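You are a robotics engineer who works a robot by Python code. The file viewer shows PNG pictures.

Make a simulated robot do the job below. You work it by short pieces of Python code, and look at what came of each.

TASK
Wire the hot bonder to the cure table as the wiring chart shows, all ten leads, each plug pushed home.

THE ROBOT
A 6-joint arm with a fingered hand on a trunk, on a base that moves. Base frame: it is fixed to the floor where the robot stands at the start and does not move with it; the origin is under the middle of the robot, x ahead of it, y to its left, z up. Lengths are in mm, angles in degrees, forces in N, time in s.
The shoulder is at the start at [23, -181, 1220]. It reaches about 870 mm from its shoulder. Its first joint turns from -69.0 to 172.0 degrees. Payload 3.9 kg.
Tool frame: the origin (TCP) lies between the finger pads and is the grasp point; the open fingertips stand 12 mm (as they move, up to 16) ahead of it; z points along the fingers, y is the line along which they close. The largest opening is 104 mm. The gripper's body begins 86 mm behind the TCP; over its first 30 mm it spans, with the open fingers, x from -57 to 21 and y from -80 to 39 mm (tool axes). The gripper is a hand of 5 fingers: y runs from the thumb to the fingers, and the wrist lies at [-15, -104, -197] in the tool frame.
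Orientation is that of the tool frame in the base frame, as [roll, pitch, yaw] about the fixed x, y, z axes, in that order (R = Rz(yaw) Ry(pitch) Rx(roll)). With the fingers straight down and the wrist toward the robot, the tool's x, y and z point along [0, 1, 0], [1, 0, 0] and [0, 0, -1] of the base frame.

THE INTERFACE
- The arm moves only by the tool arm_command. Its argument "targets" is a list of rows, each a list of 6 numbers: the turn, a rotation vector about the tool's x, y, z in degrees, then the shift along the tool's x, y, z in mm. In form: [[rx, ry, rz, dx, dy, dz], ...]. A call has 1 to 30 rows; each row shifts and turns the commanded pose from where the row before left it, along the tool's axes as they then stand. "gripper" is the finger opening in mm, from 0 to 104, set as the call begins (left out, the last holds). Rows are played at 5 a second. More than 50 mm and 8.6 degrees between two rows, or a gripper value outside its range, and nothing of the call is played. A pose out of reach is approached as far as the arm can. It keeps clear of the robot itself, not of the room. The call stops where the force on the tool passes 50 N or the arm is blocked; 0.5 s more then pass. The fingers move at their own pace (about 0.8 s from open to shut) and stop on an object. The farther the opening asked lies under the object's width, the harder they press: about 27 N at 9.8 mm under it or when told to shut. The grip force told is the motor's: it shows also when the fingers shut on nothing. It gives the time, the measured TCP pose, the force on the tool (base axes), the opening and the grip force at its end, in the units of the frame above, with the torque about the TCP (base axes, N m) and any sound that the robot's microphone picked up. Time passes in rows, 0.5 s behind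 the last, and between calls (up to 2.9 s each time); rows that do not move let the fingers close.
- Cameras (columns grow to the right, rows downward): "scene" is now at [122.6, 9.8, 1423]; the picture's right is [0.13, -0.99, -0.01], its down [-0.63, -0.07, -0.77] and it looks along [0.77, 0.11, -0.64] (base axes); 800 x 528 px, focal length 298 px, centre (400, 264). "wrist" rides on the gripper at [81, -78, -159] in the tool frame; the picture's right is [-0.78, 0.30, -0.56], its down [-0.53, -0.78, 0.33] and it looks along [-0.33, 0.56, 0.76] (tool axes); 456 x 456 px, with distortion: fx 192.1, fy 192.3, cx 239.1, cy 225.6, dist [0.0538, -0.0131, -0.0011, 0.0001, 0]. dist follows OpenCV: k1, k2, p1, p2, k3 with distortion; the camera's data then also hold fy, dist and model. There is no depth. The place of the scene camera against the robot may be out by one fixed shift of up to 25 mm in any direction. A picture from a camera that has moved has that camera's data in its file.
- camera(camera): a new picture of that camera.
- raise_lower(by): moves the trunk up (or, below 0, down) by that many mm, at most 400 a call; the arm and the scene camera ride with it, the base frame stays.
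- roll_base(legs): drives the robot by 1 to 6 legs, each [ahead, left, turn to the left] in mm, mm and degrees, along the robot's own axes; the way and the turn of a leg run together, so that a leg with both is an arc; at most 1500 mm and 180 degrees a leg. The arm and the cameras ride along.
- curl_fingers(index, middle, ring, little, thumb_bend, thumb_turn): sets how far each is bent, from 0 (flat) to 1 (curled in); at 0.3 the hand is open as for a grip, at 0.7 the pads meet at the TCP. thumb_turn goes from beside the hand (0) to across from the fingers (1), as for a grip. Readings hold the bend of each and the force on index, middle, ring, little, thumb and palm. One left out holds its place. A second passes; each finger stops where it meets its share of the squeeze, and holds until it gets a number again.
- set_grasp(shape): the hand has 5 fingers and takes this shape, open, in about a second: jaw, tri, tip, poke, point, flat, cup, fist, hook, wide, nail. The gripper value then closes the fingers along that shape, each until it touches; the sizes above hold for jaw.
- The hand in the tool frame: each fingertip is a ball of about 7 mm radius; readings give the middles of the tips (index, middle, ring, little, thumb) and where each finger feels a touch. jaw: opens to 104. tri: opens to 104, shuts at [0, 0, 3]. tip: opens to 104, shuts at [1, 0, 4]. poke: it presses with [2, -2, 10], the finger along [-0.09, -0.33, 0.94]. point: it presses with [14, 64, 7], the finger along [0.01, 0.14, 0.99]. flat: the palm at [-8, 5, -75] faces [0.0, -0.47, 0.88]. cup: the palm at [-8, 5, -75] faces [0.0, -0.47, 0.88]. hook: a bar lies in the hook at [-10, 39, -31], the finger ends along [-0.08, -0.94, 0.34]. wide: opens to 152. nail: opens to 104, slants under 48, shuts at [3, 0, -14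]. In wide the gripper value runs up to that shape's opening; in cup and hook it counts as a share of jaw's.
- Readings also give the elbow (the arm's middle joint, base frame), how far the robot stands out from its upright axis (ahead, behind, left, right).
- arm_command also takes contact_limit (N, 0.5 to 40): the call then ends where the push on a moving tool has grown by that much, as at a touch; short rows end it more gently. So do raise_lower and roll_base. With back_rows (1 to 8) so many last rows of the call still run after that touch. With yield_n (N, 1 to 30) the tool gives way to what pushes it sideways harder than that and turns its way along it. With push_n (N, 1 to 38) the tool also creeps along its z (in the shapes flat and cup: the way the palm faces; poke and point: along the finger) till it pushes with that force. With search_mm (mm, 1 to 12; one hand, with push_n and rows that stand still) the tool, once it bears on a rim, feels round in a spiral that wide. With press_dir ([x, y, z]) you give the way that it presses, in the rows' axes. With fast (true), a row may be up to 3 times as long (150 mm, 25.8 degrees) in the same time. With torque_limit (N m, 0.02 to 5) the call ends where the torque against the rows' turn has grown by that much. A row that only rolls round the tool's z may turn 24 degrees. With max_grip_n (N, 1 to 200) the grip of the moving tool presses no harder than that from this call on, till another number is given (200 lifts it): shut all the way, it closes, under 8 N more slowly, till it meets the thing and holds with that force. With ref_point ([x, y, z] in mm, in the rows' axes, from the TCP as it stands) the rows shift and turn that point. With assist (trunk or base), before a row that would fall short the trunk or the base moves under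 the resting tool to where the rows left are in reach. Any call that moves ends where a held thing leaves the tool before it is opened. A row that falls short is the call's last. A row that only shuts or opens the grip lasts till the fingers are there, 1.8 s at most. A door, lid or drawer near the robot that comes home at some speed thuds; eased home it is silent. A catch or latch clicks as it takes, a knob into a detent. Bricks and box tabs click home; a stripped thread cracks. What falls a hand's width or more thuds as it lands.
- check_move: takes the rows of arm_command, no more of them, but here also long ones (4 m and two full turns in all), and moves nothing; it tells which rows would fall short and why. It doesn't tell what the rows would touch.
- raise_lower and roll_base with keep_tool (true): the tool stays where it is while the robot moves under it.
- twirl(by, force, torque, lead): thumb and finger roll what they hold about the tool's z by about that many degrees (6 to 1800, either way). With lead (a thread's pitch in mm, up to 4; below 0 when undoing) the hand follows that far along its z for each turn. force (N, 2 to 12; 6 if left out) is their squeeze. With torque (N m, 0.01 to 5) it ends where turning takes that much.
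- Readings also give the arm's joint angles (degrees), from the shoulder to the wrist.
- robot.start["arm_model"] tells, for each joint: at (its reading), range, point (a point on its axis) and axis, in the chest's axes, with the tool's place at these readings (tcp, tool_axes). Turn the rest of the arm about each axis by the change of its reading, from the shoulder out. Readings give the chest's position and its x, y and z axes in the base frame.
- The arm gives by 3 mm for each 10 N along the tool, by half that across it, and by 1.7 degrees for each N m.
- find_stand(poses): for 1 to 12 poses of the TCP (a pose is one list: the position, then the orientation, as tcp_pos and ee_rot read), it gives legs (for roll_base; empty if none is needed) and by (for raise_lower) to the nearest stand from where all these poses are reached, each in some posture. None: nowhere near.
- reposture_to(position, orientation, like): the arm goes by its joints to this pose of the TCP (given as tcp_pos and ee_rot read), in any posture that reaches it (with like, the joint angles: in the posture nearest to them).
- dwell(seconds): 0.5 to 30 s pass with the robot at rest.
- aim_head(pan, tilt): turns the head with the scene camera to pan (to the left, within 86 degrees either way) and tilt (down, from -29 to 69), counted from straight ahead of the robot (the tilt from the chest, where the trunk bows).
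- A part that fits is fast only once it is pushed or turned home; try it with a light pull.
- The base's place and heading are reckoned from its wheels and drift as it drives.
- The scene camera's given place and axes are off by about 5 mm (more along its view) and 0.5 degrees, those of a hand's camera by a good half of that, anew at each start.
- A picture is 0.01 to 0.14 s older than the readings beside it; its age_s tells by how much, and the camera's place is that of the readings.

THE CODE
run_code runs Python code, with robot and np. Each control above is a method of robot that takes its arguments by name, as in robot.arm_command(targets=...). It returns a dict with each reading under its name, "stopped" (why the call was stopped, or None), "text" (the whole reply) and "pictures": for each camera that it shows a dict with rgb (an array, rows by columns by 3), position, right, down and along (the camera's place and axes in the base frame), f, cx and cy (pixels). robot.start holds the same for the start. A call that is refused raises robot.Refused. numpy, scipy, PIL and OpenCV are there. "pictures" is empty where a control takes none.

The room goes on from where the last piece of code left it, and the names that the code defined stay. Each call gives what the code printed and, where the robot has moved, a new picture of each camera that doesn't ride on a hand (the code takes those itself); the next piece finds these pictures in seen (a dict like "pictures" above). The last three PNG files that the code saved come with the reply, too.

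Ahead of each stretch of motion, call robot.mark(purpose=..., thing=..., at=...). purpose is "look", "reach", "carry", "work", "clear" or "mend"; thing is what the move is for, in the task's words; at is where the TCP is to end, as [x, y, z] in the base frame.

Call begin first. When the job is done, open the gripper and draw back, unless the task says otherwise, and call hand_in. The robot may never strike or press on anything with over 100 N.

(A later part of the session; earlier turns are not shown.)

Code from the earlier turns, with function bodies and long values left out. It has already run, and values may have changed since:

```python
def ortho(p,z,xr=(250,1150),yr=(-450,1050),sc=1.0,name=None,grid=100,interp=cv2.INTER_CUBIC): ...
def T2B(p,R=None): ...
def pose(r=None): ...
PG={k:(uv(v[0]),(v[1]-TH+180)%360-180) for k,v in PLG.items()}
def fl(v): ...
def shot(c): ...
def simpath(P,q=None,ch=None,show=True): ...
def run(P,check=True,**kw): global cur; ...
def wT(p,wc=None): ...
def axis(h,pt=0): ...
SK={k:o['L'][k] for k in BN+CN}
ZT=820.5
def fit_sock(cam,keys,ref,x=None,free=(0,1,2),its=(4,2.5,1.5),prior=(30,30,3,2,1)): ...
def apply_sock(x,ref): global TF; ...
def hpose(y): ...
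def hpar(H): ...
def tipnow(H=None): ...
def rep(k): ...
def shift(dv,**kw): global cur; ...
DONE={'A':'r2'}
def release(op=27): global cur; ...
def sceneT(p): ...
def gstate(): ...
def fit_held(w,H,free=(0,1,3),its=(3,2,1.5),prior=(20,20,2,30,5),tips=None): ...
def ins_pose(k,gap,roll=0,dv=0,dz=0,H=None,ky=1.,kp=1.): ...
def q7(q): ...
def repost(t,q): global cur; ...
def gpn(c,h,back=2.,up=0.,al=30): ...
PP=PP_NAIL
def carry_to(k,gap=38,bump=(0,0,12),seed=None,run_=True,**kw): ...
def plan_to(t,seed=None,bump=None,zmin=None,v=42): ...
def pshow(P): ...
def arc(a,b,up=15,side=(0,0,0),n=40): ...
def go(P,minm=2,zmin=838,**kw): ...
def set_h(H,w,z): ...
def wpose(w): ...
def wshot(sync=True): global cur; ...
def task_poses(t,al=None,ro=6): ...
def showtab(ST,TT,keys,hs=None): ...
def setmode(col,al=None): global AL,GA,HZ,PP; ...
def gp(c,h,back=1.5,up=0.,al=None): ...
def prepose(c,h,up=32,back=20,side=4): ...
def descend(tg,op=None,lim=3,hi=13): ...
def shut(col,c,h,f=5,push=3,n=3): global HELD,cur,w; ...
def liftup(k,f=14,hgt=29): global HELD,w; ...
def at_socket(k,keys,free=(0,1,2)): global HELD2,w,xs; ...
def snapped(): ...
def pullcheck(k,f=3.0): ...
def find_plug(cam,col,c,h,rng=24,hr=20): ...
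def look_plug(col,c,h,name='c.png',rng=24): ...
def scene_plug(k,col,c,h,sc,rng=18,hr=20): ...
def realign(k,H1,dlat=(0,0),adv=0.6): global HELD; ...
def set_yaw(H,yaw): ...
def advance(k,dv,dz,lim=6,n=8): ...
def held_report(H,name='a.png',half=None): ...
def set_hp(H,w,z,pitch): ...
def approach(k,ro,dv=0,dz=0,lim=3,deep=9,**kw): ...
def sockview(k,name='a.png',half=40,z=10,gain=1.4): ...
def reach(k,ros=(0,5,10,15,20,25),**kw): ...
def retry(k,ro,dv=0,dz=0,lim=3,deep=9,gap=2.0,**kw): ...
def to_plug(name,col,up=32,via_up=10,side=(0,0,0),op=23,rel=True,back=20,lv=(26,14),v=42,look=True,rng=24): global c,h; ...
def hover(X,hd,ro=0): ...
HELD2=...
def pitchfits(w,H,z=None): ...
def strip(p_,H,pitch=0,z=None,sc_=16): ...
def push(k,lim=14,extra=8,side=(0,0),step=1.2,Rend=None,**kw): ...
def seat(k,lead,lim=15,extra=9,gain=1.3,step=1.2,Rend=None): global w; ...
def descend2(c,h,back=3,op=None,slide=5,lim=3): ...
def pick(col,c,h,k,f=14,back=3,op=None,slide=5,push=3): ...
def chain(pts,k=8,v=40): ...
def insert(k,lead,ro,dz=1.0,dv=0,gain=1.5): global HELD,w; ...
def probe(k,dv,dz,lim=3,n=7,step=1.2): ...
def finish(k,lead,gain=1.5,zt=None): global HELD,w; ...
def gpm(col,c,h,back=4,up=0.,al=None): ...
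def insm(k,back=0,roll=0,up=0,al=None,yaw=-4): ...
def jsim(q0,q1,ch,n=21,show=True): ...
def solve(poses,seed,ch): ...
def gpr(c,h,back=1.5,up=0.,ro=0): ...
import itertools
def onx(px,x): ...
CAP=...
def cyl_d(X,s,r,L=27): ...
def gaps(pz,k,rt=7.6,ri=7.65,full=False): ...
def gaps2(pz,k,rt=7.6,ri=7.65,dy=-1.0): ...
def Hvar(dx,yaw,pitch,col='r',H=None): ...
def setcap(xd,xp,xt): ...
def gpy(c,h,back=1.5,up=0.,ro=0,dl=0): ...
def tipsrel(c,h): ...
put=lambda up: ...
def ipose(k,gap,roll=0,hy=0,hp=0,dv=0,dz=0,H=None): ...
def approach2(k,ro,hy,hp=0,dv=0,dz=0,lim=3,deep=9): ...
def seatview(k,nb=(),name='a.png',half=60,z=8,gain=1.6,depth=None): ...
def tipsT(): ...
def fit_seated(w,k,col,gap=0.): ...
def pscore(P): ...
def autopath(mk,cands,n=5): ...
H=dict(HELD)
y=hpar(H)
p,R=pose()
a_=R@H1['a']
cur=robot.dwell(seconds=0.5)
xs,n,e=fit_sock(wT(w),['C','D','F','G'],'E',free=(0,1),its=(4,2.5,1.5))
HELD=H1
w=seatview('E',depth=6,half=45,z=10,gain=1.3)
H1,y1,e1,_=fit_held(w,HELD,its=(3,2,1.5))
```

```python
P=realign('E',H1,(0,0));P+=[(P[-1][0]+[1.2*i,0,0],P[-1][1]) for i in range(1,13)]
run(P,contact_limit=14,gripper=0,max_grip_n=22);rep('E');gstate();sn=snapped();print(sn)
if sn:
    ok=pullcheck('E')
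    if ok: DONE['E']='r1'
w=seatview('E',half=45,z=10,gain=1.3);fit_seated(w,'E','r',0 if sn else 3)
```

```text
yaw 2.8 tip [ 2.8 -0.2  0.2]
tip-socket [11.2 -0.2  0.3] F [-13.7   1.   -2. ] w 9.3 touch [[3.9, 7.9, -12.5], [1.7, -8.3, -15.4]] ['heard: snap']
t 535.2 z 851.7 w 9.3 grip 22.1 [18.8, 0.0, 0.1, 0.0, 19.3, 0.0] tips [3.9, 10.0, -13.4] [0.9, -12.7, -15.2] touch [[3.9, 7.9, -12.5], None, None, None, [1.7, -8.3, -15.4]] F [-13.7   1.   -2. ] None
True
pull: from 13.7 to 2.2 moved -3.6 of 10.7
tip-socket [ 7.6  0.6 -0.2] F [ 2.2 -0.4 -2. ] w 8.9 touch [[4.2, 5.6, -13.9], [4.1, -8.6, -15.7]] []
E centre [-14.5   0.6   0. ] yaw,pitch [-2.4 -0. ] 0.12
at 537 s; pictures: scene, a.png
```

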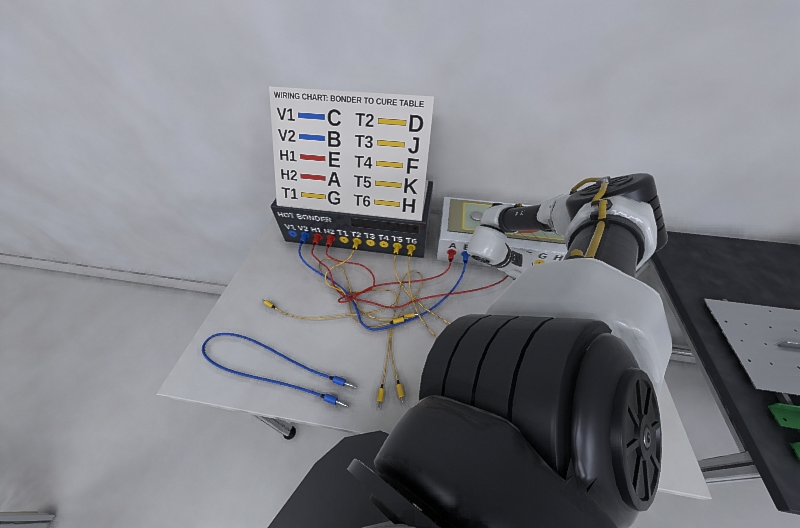

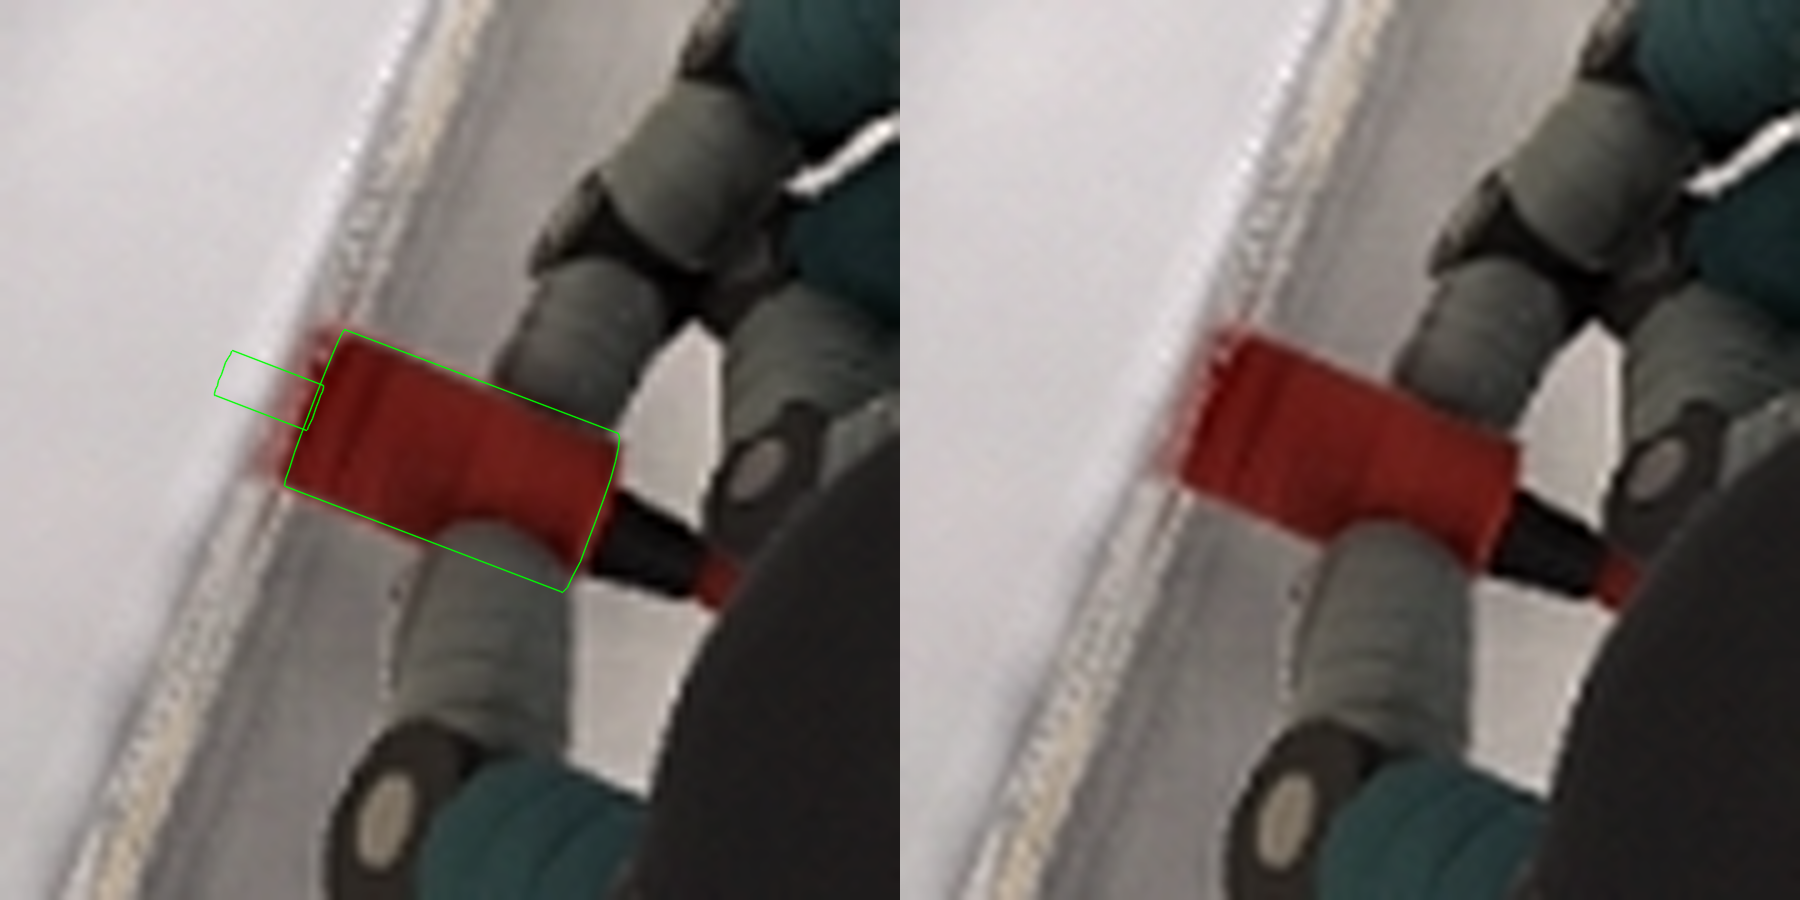

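```python
print(DONE)
sc=shot('scene');acc=np.mean([shot('scene')['rgb'].astype(float) for i in range(5)],0).astype(np.uint8);sc['rgb']=acc;sc=sceneT(sc)
ortho(sc,ZT+5,(350,880),(20,660),2.2,'a.png',50)
for nm,c0,h0 in [('yc1',(440,222),180),('yc2',(460,183),-160)]:
    c_,h_,e_,fr=find_plug(sc,'y',np.array([*c0,0.]),h0,12);print(nm,c_.round(1),round(h_,1),round(e_,2),round(fr,2));PG[nm]=(c_,h_)
```

```text
{'A': 'r2', 'H2': 'r2', 'T5': 'ye', 'T6': 'yf', 'K': 'ye', 'H': 'yf', 'B': 'bR', 'V2': 'bR', 'T2': 'ya', 'H1': 'r1', 'E': 'r1'}
yc1 [441.1 220.4 826.8] 181.6 0.23 1.0
yc2 [457.2 179.3 826.8] -156.9 0.18 1.0
at 537 s; pictures: a.png
```

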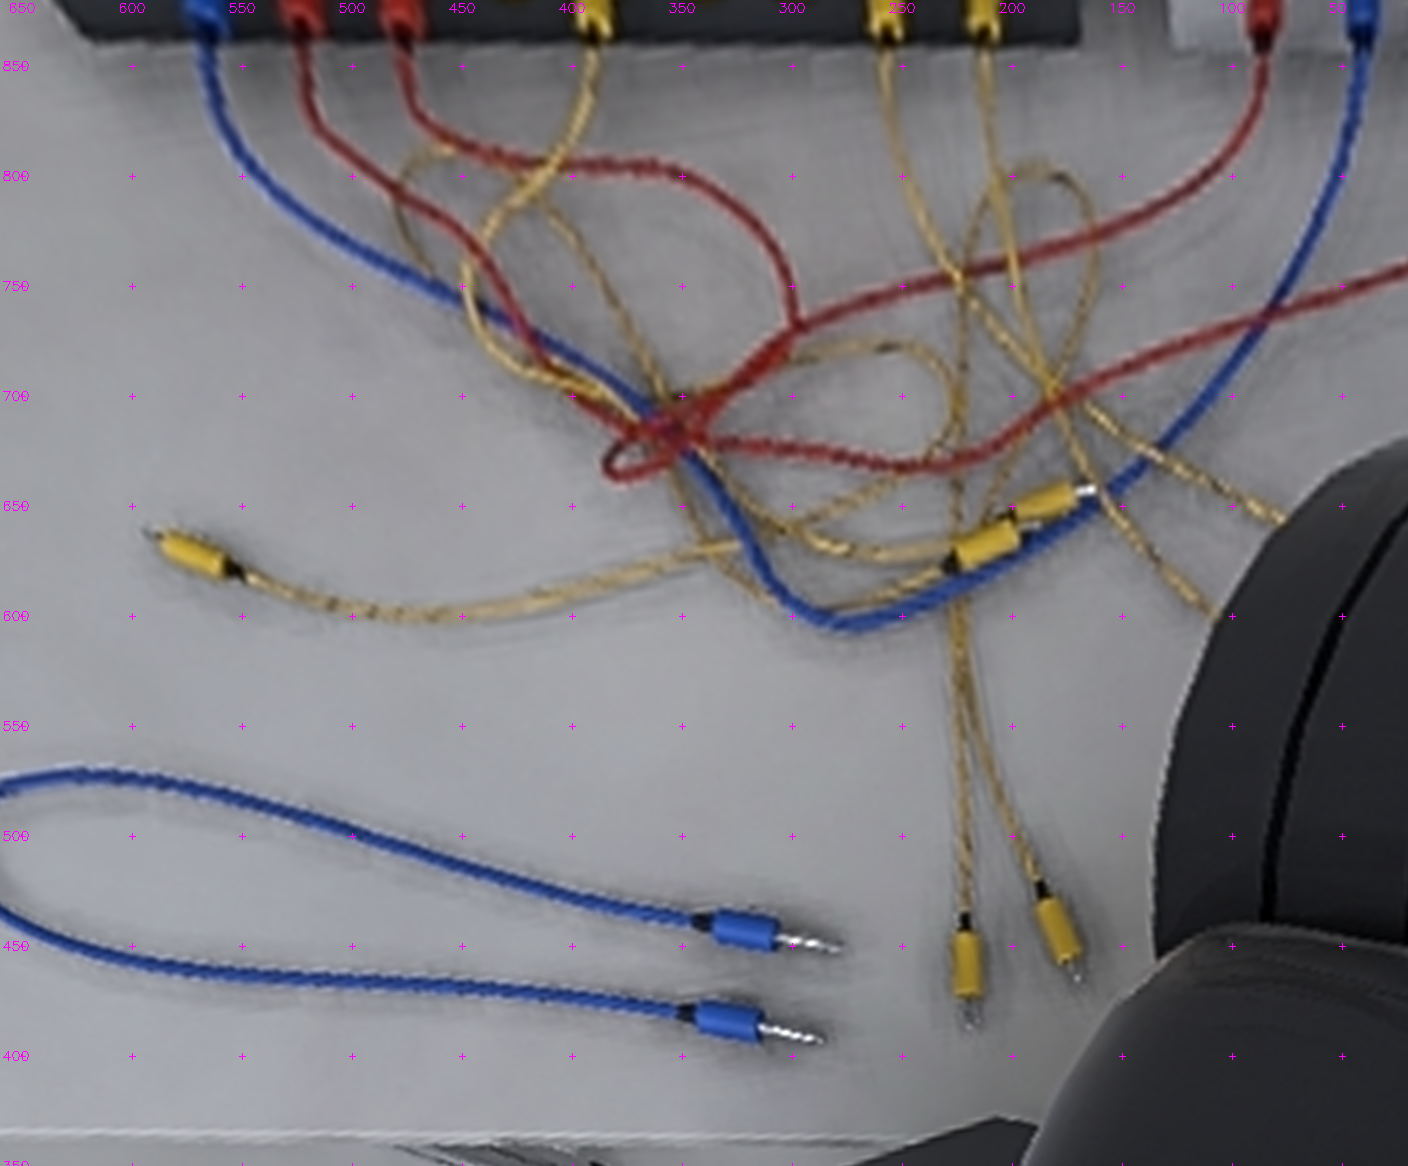

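```python
a=pose();X0=a[0]+a[1]@PP;setmode('y');c,h=PG['yc2'];t=prepose(c,h,up=30,back=24)
mk=lambda r0,X,hh,ro:chain([a,hover(X0+[-18,4,24],-8,r0),hover(X,hh,ro),t],v=44)
P=autopath(mk,itertools.product((0,-4),[(700,20,895),(660,50,890),(620,80,885)],(-55,-75,-95),(0,-4)));pshow(P)
simpath([t,gpy(c,h,10,0,-2,3),gpy(c,h,10,30,-2,3)],q=simpath(P,show=False)[0][-1])
```

```text
(0, (700, 20, 895), -95, 0) 22 [24.0, 68.0, 44.0, 31.0, 2.0, 62.0] sg 35 cl 47 err 0.0 step 11
(0, (700, 20, 895), -75, 0) 22 [24.0, 68.0, 56.0, 32.0, 1.0, 62.0] sg 35 cl 49 err 0.0 step 9
(0, (660, 50, 890), -95, 0) 22 [24.0, 68.0, 54.0, 32.0, 1.0, 62.0] sg 35 cl 49 err 0.0 step 9
(-4, (700, 20, 895), -75, 0) 22 [27.0, 71.0, 56.0, 28.0, 1.0, 62.0] sg 43 cl 47 err 0.0 step 9
(-4, (700, 20, 895), -95, 0) 22 [27.0, 71.0, 44.0, 26.0, 1.0, 62.0] sg 43 cl 45 err 0.0 step 11
[[828, -81, 876], [815, -75, 888], [804, -66, 889], [793, -57, 890], [783, -48, 891], [772, -40, 891], [761, -31, 892], [751, -22, 892], [741, -13, 893], [730, -5, 893], [720, 4, 894], [710, 12, 894], [696, 23, 894], [671, 42, 890], [644, 63, 885], [617, 83, 881], [590, 104, 876], [563, 124, 871], [536, 144, 867], [508, 165, 862], [489, 179, 859], [481, 185, 858]]
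{'n': 3, 'err': np.float64(0.0), 'margin': [29.0, 69.0, 54.0, 89.0, 53.0, 62.0], 'clear': 40, 'sigma': 65, 'step': 6, 'zmin': 813, 'qend': [-37.0, 52.0, 90.0, -70.0, 57.0, 109.0]}
at 537 s; pictures: none, as the robot has not moved
```

```python
P=autopath(mk,itertools.product((0,),[(680,-20,895),(640,0,890),(600,30,885),(620,80,890)],(-55,-75,-95),(4,10,16)));pshow(P)
```

```text
(0, (680, -20, 895), -75, 10) 22 [22.0, 67.0, 56.0, 32.0, 20.0, 62.0] sg 33 cl 49 err 0.0 step 9
(0, (680, -20, 895), -95, 10) 22 [23.0, 67.0, 56.0, 32.0, 18.0, 62.0] sg 34 cl 49 err 0.0 step 8
(0, (640, 0, 890), -75, 10) 22 [22.0, 67.0, 56.0, 32.0, 21.0, 62.0] sg 33 cl 49 err 0.0 step 9
(0, (640, 0, 890), -95, 10) 22 [23.0, 67.0, 56.0, 32.0, 18.0, 62.0] sg 34 cl 49 err 0.0 step 9
(0, (600, 30, 885), -75, 10) 22 [22.0, 66.0, 56.0, 32.0, 18.0, 62.0] sg 33 cl 49 err 0.0 step 10
[[828, -81, 876], [812, -76, 888], [796, -69, 890], [780, -62, 890], [764, -56, 891], [749, -49, 892], [733, -42, 892], [717, -36, 893], [701, -29, 894], [685, -22, 895], [668, -7, 893], [649, 13, 889], [631, 32, 886], [612, 52, 882], [593, 71, 879], [575, 90, 875], [556, 109, 872], [537, 128, 868], [519, 147, 865], [500, 166, 861], [486, 179, 859], [481, 185, 858]]
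at 537 s; pictures: none, as the robot has not moved
```

```python
release(19);a=pose();X0=a[0]+a[1]@PP
robot.mark(purpose='reach',thing='yellow lead plug',at=fl(T2B(gp(c,h)[0])))
go(mk(0,(660,-10,895),-80,9));c,h=look_plug('y',c,h)
c1,h1,e_,fr=find_plug(wT(wshot()),'y',*PG['yc1'],10);print(c1,h1,e_,fr,(c1-c)@axis(h),(c1-c)@axis(h+90))
```

```text
{'n': 22, 'err': np.float64(0.0), 'margin': [21.0, 66.0, 56.0, 33.0, 21.0, 62.0], 'clear': 51, 'sigma': 32, 'step': 9, 'zmin': 843, 'qend': [-33.0, 52.0, 88.0, -74.0, 62.0, 110.0]}
plug [454.7 178.  826.8] -157.0 res 0.07 frac 1.0 moved [-2.5 -1.3]
[437.97 219.48 826.8 ] 182.87033181855418 0.10415020180098011 1.0 -0.7978426618425635 -44.68258566264559
at 543 s; pictures: scene, c.png
```

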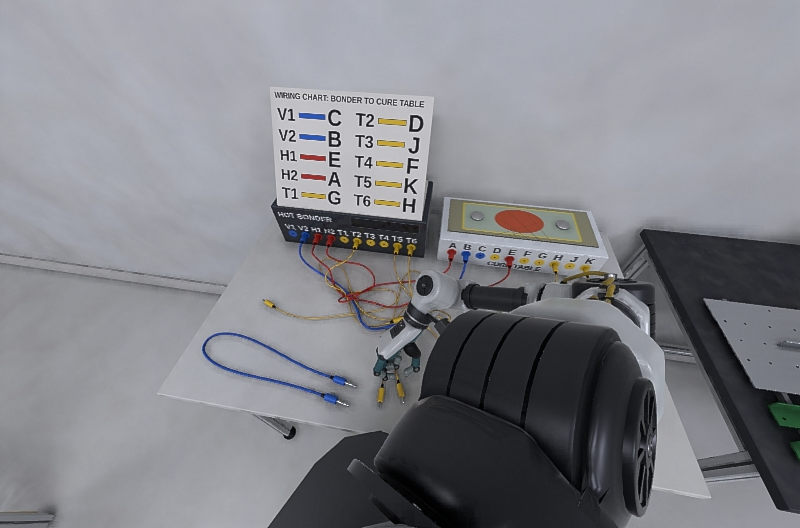

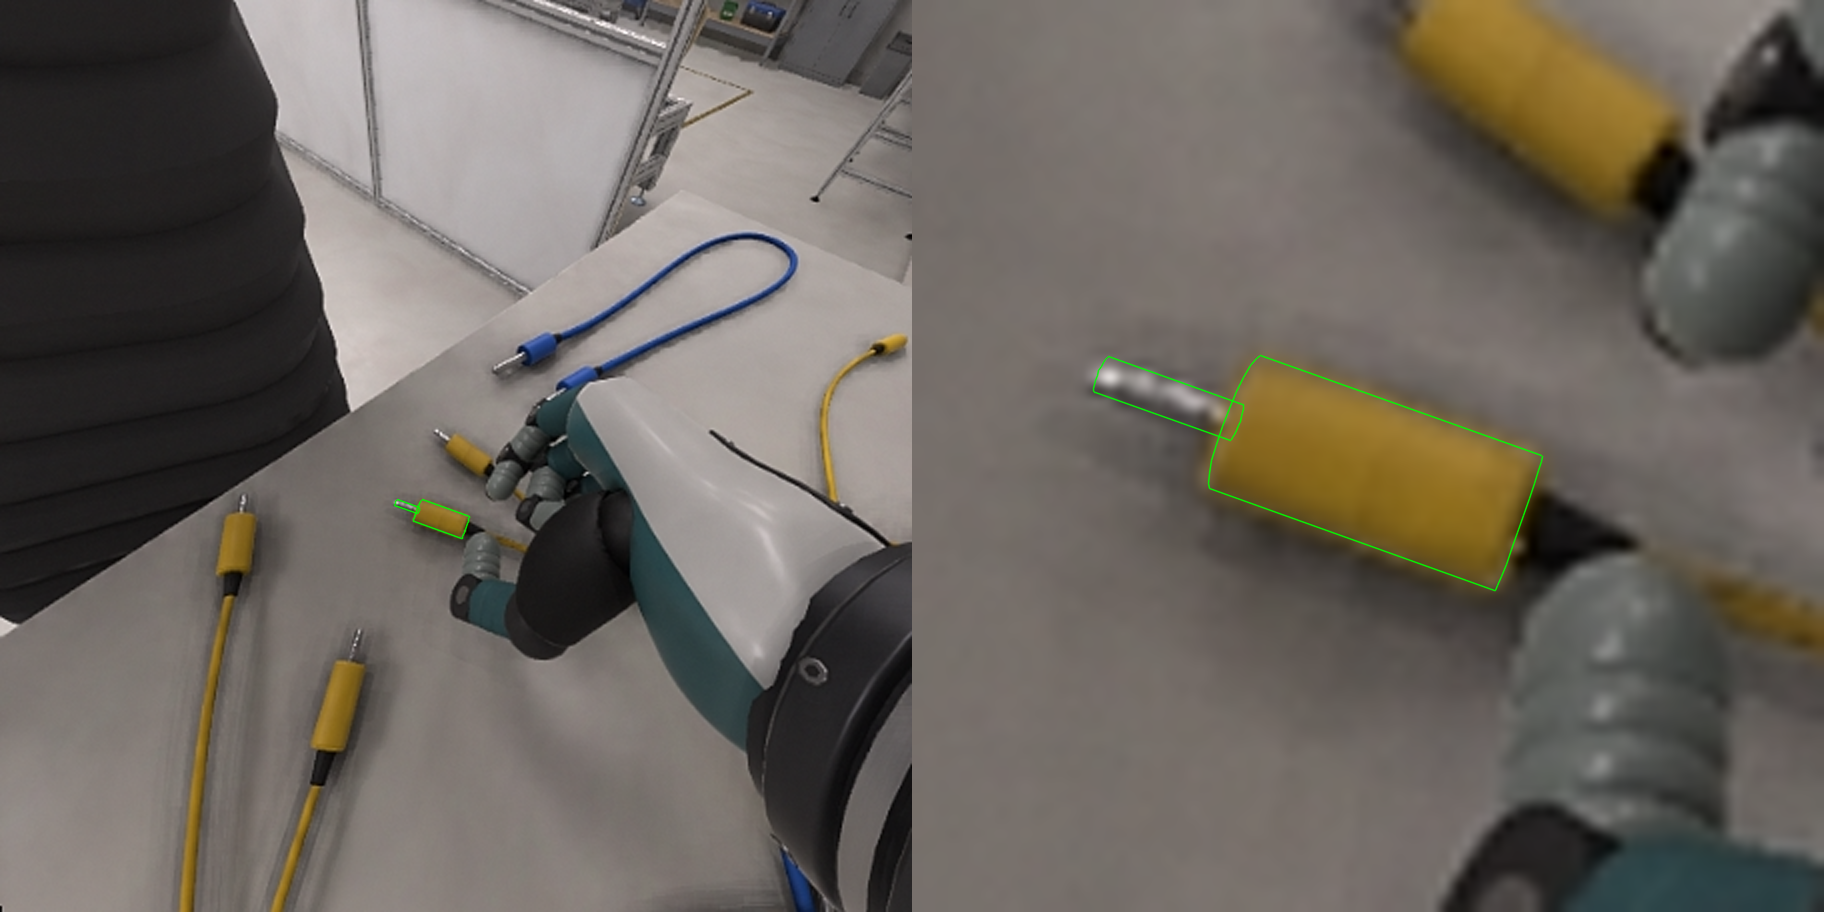

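```python
cam=wT(wshot())
for nm,c0,h0 in [('yd1',(478,92),125),('yd2',(398,98),150)]:
    c_,h_,e_,fr=find_plug(cam,'y',np.array([*c0,0.]),h0,18);print(nm,c_.round(1),round(h_,1),round(e_,2),round(fr,2));PG[nm]=(c_,h_)
PG['yc1']=(c1,h1)
e=descend2(c,h,9.5,slide=5)
if abs(e[2])<2.3 and np.linalg.norm(e[:2])<3.5:
    shut('y',c,h);tipsrel(c,h)
    if cur['gripper_force']>3.5 and cur['width']>5: liftup('G',14)
```

```text
yd1 [480.9  92.3 826.8] 124.0 0.06 1.0
yd2 [393.8 101.8 826.8] 142.3 0.07 1.0
STOP stopped in row 7: the force on the tool changed by as much as was asked; the commanded pose now lies on the row's line, as far along as the tool got
down: err (array([ 2.7, -1.7,  0.2]), array([0. , 0. , 0.1])) tips z [827.4 828.3] [None, None, None, None, [-2.4, -20.2, -8.1]] [ 0.1 -0.5  1.2]
t 547.5 z 813.3 w 7.0 grip 4.2 [6.0, 0.0, 0.0, 0.1, 6.4, 0.1] tips [4.4, 9.2, -12.7] [3.9, -12.8, -15.7] touch [[2.7, 5.9, -12.0], None, None, None, [1.7, -8.5, -12.5]] F [0.4 0.2 2.9] None
expected [ 6.5 -2.8 13.5 -0.1  0. ]
held [ 5.9  2.2 13.5  1.8 -0. ] 0.08 | pitch free [ 5.9  2.2 13.5  1.6 -0.5] 0.06 | contacts mid [-3.8  1.3 11.8]
tips z [ 7.7 10.1] l [-7.8 14.2] s [-6.5 -8.3]
t 548.7 z 843.4 w 6.2 grip 6.5 [6.6, 0.1, 0.0, 0.0, 6.5, 0.1] tips [3.1, 8.4, -12.8] [3.9, -12.8, -15.7] touch [[3.3, 4.3, -14.1], None, None, None, [2.2, -7.1, -15.3]] F [ 0.3 -0.2  0.6] None
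held [ 5.8  2.4 13.5  2.   0. ] 0.06 | pitch free [ 5.8  2.4 13.5  1.9 -0.1] 0.05 | contacts mid [-4.5  1.4 14.3]
at 549 s; pictures: scene, b.png, a.png
```

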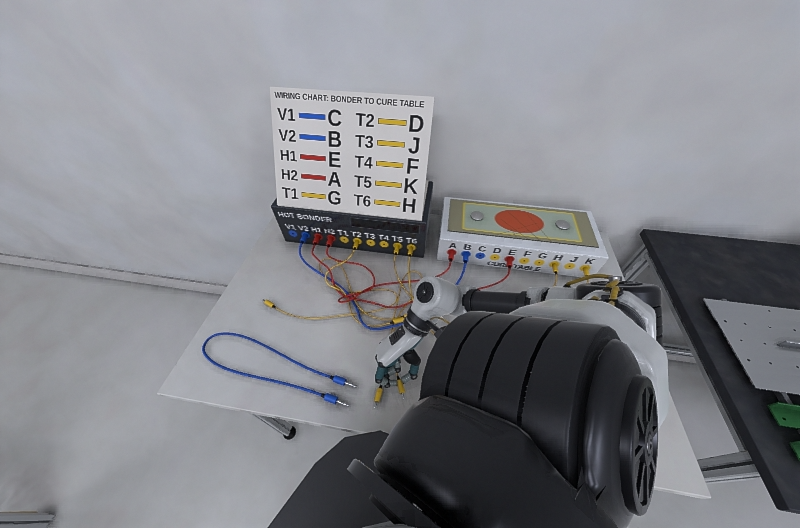

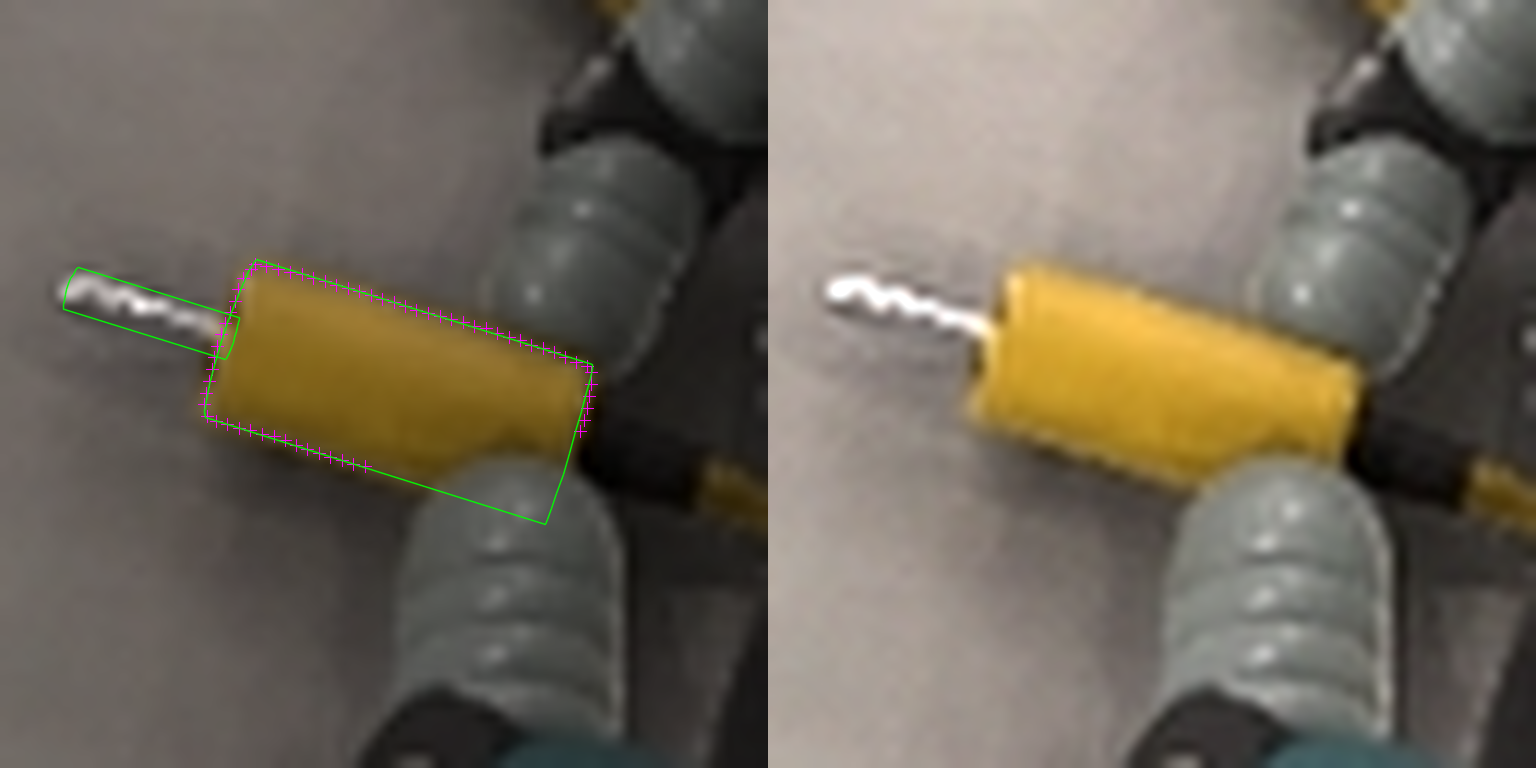

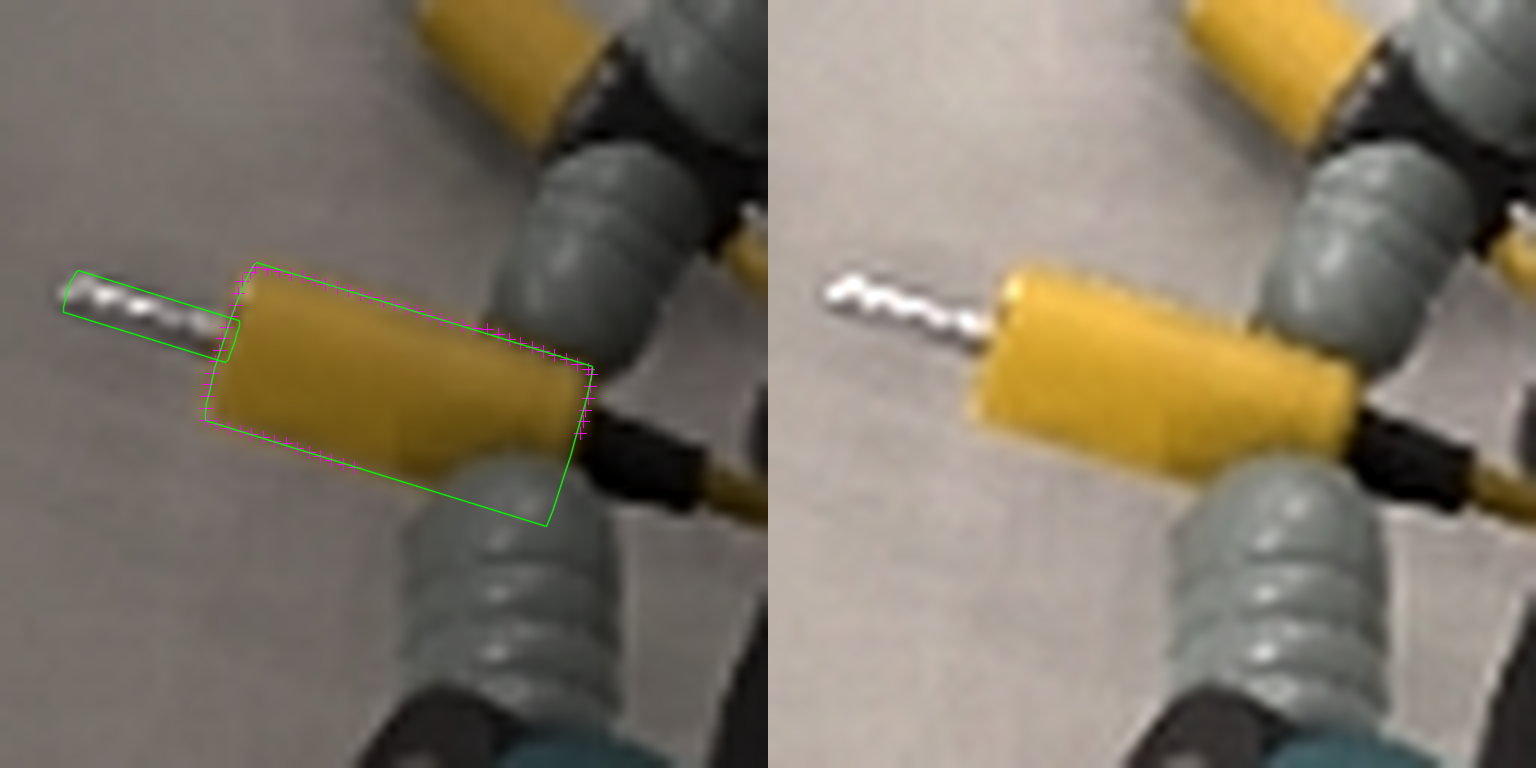

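```python
CAP0={k_:list(v_) for k_,v_ in CAP.items()}
def capfor(col):
    d={'y':1.5,'r':0,'b':0}[col]
    for f,sg in(('i',-1),('t',1)):
        CAP[f]=[(tuple(np.array(a_)+[0,sg*d,0]),tuple(np.array(b_)+[0,sg*d,0]),r_) for a_,b_,r_ in CAP0[f]]
def gp3(k,ro,hy,rt,ri,depths=(4,8,13),hp=0,H=None):
    H=H or HELD;capfor(H['col']);dy=-(hpar(H)[1]-np.tan(np.radians(hpar(H)[3]))*(hpar(H)[0]+4)-1.3)-1.0
    return [(round(g_[0]-0.8,1),round(g_[2]-2,1)) for g_ in (gaps2(ipose(k,-d,ro,hy,hp,H=H),k,rt,ri,dy) for d in depths)]
for ro in (-8,-4,0,4,8,12): print(ro,gp3('G',ro,-2,6.3,6.3))
reach('G',(-8,-4,0))
ROLL=-6;t=ins_pose('G',30,ROLL);a=pose()
mk=lambda X1,h1,r1,X2,h2,r2:chain([a,hover(X1,h1,r1),hover(X2,h2,r2),(t[0]+[-14,1,3],t[1]),t],v=42)
P=autopath(mk,itertools.product([(540,70,878)],(-115,),(6,12),[(700,-100,882),(720,-120,878),(700,-70,880)],(-60,-45),(-6,-2,2)));pshow(P)
```

```text
-8 [(2.1, 9.9), (-1.5, 8.5), (-5.2, 7.6)]
-4 [(2.4, 8.7), (-1.2, 7.0), (-4.6, 5.9)]
0 [(2.9, 7.5), (-0.5, 5.5), (-3.6, 4.0)]
4 [(3.6, 6.2), (0.5, 3.9), (-2.2, 2.1)]
8 [(4.7, 5.1), (1.8, 2.4), (-0.5, 0.1)]
12 [(6.0, 4.1), (3.4, 1.1), (1.4, -1.9)]
-8 [-41.0, 72.0, 56.0, -141.0, 60.0, -21.0] m 17.0 E [0. 0. 0.] cl [56. 41. 32.] sg [49. 51. 52.]
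-4 [-45.0, 74.0, 56.0, -135.0, 55.0, -20.0] m 12.0 E [0. 0. 0.] cl [57. 42. 34.] sg [44. 47. 49.]
0 [-50.0, 76.0, 56.0, -128.0, 49.0, -19.0] m 6.0 E [0. 0. 0.] cl [57. 43. 35.] sg [37. 43. 45.]
((540, 70, 878), -115, 6, (700, -100, 882), -60, -6) 22 [1.0, 64.0, 55.0, 30.0, 13.0, 65.0] sg 31 cl 74 err 0.0 step 10
((540, 70, 878), -115, 6, (700, -100, 882), -60, -2) 22 [1.0, 64.0, 55.0, 30.0, 18.0, 65.0] sg 30 cl 74 err 0.0 step 9
((540, 70, 878), -115, 6, (720, -120, 878), -60, -6) 22 [1.0, 64.0, 51.0, 30.0, 13.0, 65.0] sg 32 cl 74 err 0.0 step 11
((540, 70, 878), -115, 6, (720, -120, 878), -60, -2) 22 [1.0, 64.0, 55.0, 30.0, 18.0, 65.0] sg 31 cl 74 err 0.0 step 10
((540, 70, 878), -115, 6, (720, -120, 878), -60, 2) 22 [1.0, 64.0, 55.0, 30.0, 22.0, 65.0] sg 30 cl 74 err 0.0 step 10
[[471, 170, 859], [485, 150, 863], [499, 130, 867], [513, 109, 871], [527, 89, 874], [542, 68, 878], [563, 45, 879], [585, 22, 879], [607, -1, 880], [629, -25, 880], [651, -48, 881], [673, -71, 881], [694, -94, 882], [708, -107, 881], [718, -116, 879], [728, -125, 877], [738, -134, 875], [748, -143, 874], [758, -152, 872], [769, -161, 870], [778, -167, 868], [790, -169, 866]]
at 549 s; pictures: none, as the robot has not moved
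```

```python
ROLL=-11;t=ins_pose('G',24,ROLL)
mk=lambda X1,h1,r1,X2,h2,r2:chain([a,hover(X1,h1,r1),hover(X2,h2,r2),t],v=42,k=6)
P=autopath(mk,itertools.product([(540,70,878)],(-115,),(6,),[(720,-110,876),(740,-130,874),(720,-90,876)],(-60,-45),(-8,-4,0)));pshow(P)
```

```text
((540, 70, 878), -115, 6, (720, -110, 876), -60, 0) 22 [15.0, 72.0, 55.0, 22.0, 19.0, 65.0] sg 41 cl 69 err 0.0 step 10
((540, 70, 878), -115, 6, (720, -110, 876), -45, 0) 22 [15.0, 71.0, 55.0, 22.0, 18.0, 65.0] sg 35 cl 69 err 0.0 step 8
((540, 70, 878), -115, 6, (740, -130, 874), -60, 0) 22 [15.0, 72.0, 50.0, 22.0, 19.0, 65.0] sg 41 cl 69 err 0.0 step 11
((540, 70, 878), -115, 6, (740, -130, 874), -45, -4) 22 [15.0, 72.0, 55.0, 22.0, 15.0, 65.0] sg 43 cl 69 err 0.0 step 9
((540, 70, 878), -115, 6, (740, -130, 874), -45, 0) 22 [15.0, 72.0, 55.0, 22.0, 19.0, 65.0] sg 38 cl 69 err 0.0 step 9
[[471, 170, 859], [485, 150, 863], [499, 130, 867], [512, 110, 870], [526, 90, 874], [541, 70, 877], [564, 46, 878], [589, 21, 877], [614, -4, 877], [639, -28, 877], [664, -53, 877], [688, -78, 876], [713, -103, 876], [727, -115, 875], [737, -123, 874], [747, -130, 872], [757, -138, 871], [766, -146, 870], [776, -153, 868], [786, -161, 867], [793, -166, 866], [796, -169, 866]]
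at 549 s; pictures: none, as the robot has not moved
```

```python
P=mk((540,70,880),-115,6,(725,-118,880),-48,-2)
robot.mark(purpose='carry',thing='yellow lead plug to socket G',at=fl(T2B(t[0])))
print(go(P,gripper=0,max_grip_n=18));gstate()
at_socket('G',['F','G','J','D']);rep('G');pitchfits(w,HELD2)
```

```text
{'n': 22, 'err': np.float64(0.0), 'margin': [15.0, 72.0, 55.0, 22.0, 17.0, 65.0], 'clear': 69, 'sigma': 38, 'step': 9, 'zmin': 845, 'qend': [-51.0, 75.0, 68.0, -142.0, 65.0, -8.0]}
True
t 554.0 z 854.6 w 5.9 grip 8.5 [7.7, 0.1, 0.1, 0.1, 8.1, 0.0] tips [3.1, 8.4, -12.8] [2.3, -12.4, -15.5] touch [[3.2, 5.0, -13.4], None, None, None, [2.5, -7.6, -15.5]] F [ 0.   0.  -0.3] None
held [ 5.5  3.1 13.5  3.   0. ] 0.12 | pitch free [ 5.3  3.1 13.5  0.7 -4.7] 0.08 | contacts mid [-4.3  1.3 14.1]
sock [-0.89  0.7   0.12  0.    0.  ] {'F': 87, 'G': 66, 'J': 47, 'D': 124} 0.1
tip-socket [-22.1   0.9   1.8] F [ 0.   0.  -0.3] w 5.9 touch [[3.2, 5.0, -13.4], [2.5, -7.6, -15.5]] []
[([5.3, 3.1, 13.5, 0.6, -4.8], 0.07), ([5.3, 3.1, 13.5, 0.7, -4.7], 0.08), ([5.9, 3.1, 13.5, 6.6, 7.1], 0.12)]
at 554 s; pictures: scene, a.png, b.png
```

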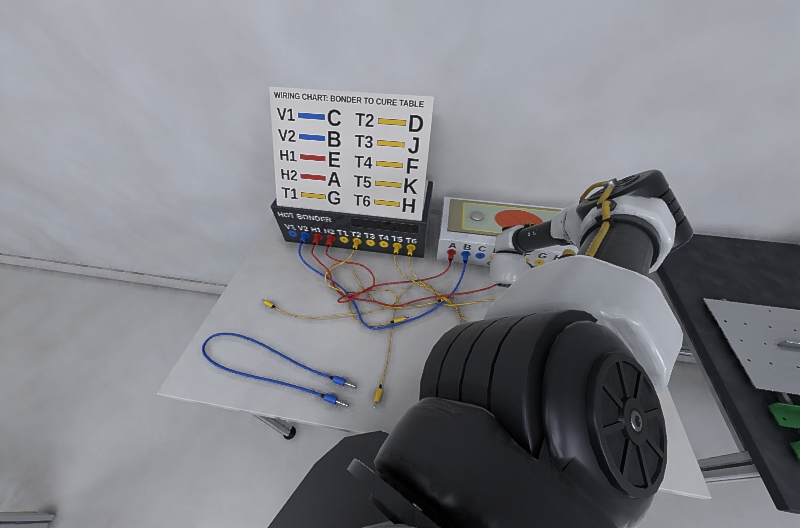

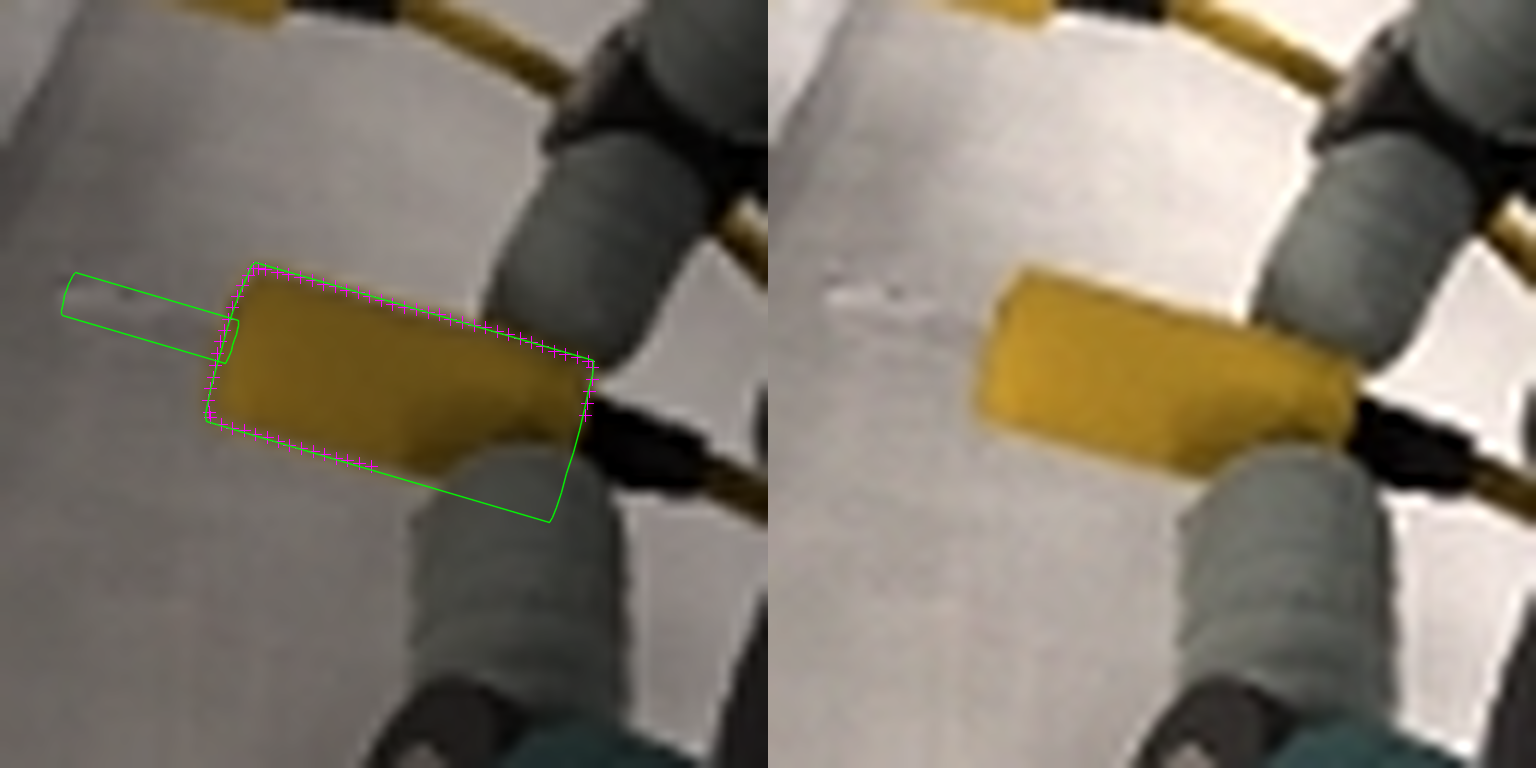

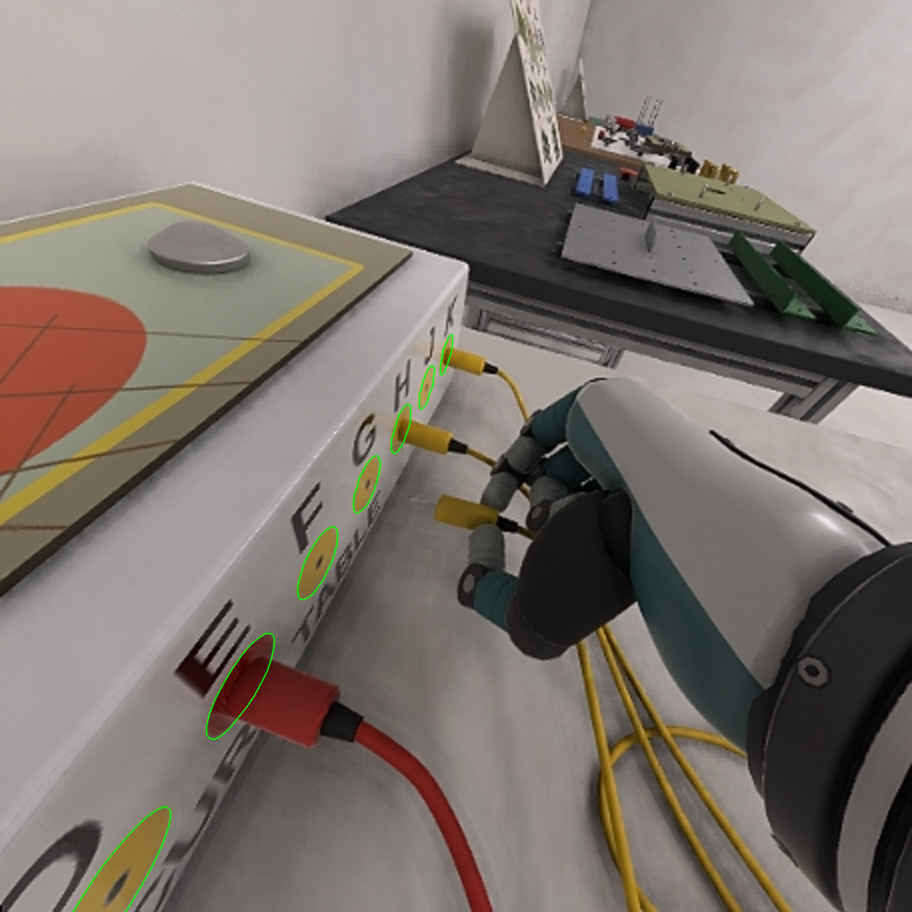

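```python
HELD=set_hp(HELD2,w,12.8,-1.0)
print(insert('G','yc',ROLL,dz=0.2,gain=1.3));print(DONE)
```

```text
held [ 5.5  2.8 12.8  2.4 -1. ]
STOP stopped in row 10: the force on the tool changed by as much as was asked; the commanded pose now lies on the row's line, as far along as the tool got
tip-socket [ 3.7 -0.4  0.3] F [ 0.2 -0.  -0.2] w 5.8 touch [[3.5, 5.2, -12.8], [2.0, -6.7, -14.1]] ["stopped in row 10: the force on the tool changed by as much as was asked; the commanded pose now lies on the row's line, as far along as the tool got"]
tip-socket (picture) [ 4.1 -0.   0.1]
held now [ 5.1  2.3 12.8  1.3 -1. ] 0.09
yaw -1.1 tip [ 3.6 -0.9  0.3]
STOP stopped in row 7: the force on the tool changed by as much as was asked; the commanded pose now lies on the row's line, as far along as the tool got
tip-socket [ 5.3 -2.2  0.5] F [-0.4  1.9 -0.3] w 5.8 touch [[3.5, 5.2, -10.9], [2.5, -6.5, -12.9]] ["stopped in row 7: the force on the tool changed by as much as was asked; the commanded pose now lies on the row's line, as far along as the tool got"]
tip-socket (picture) [ 7.  -2.   1.6]
False
{'A': 'r2', 'H2': 'r2', 'T5': 'ye', 'T6': 'yf', 'K': 'ye', 'H': 'yf', 'B': 'bR', 'V2': 'bR', 'T2': 'ya', 'H1': 'r1', 'E': 'r1'}
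at 559 s; pictures: scene, b.png, a.png
```

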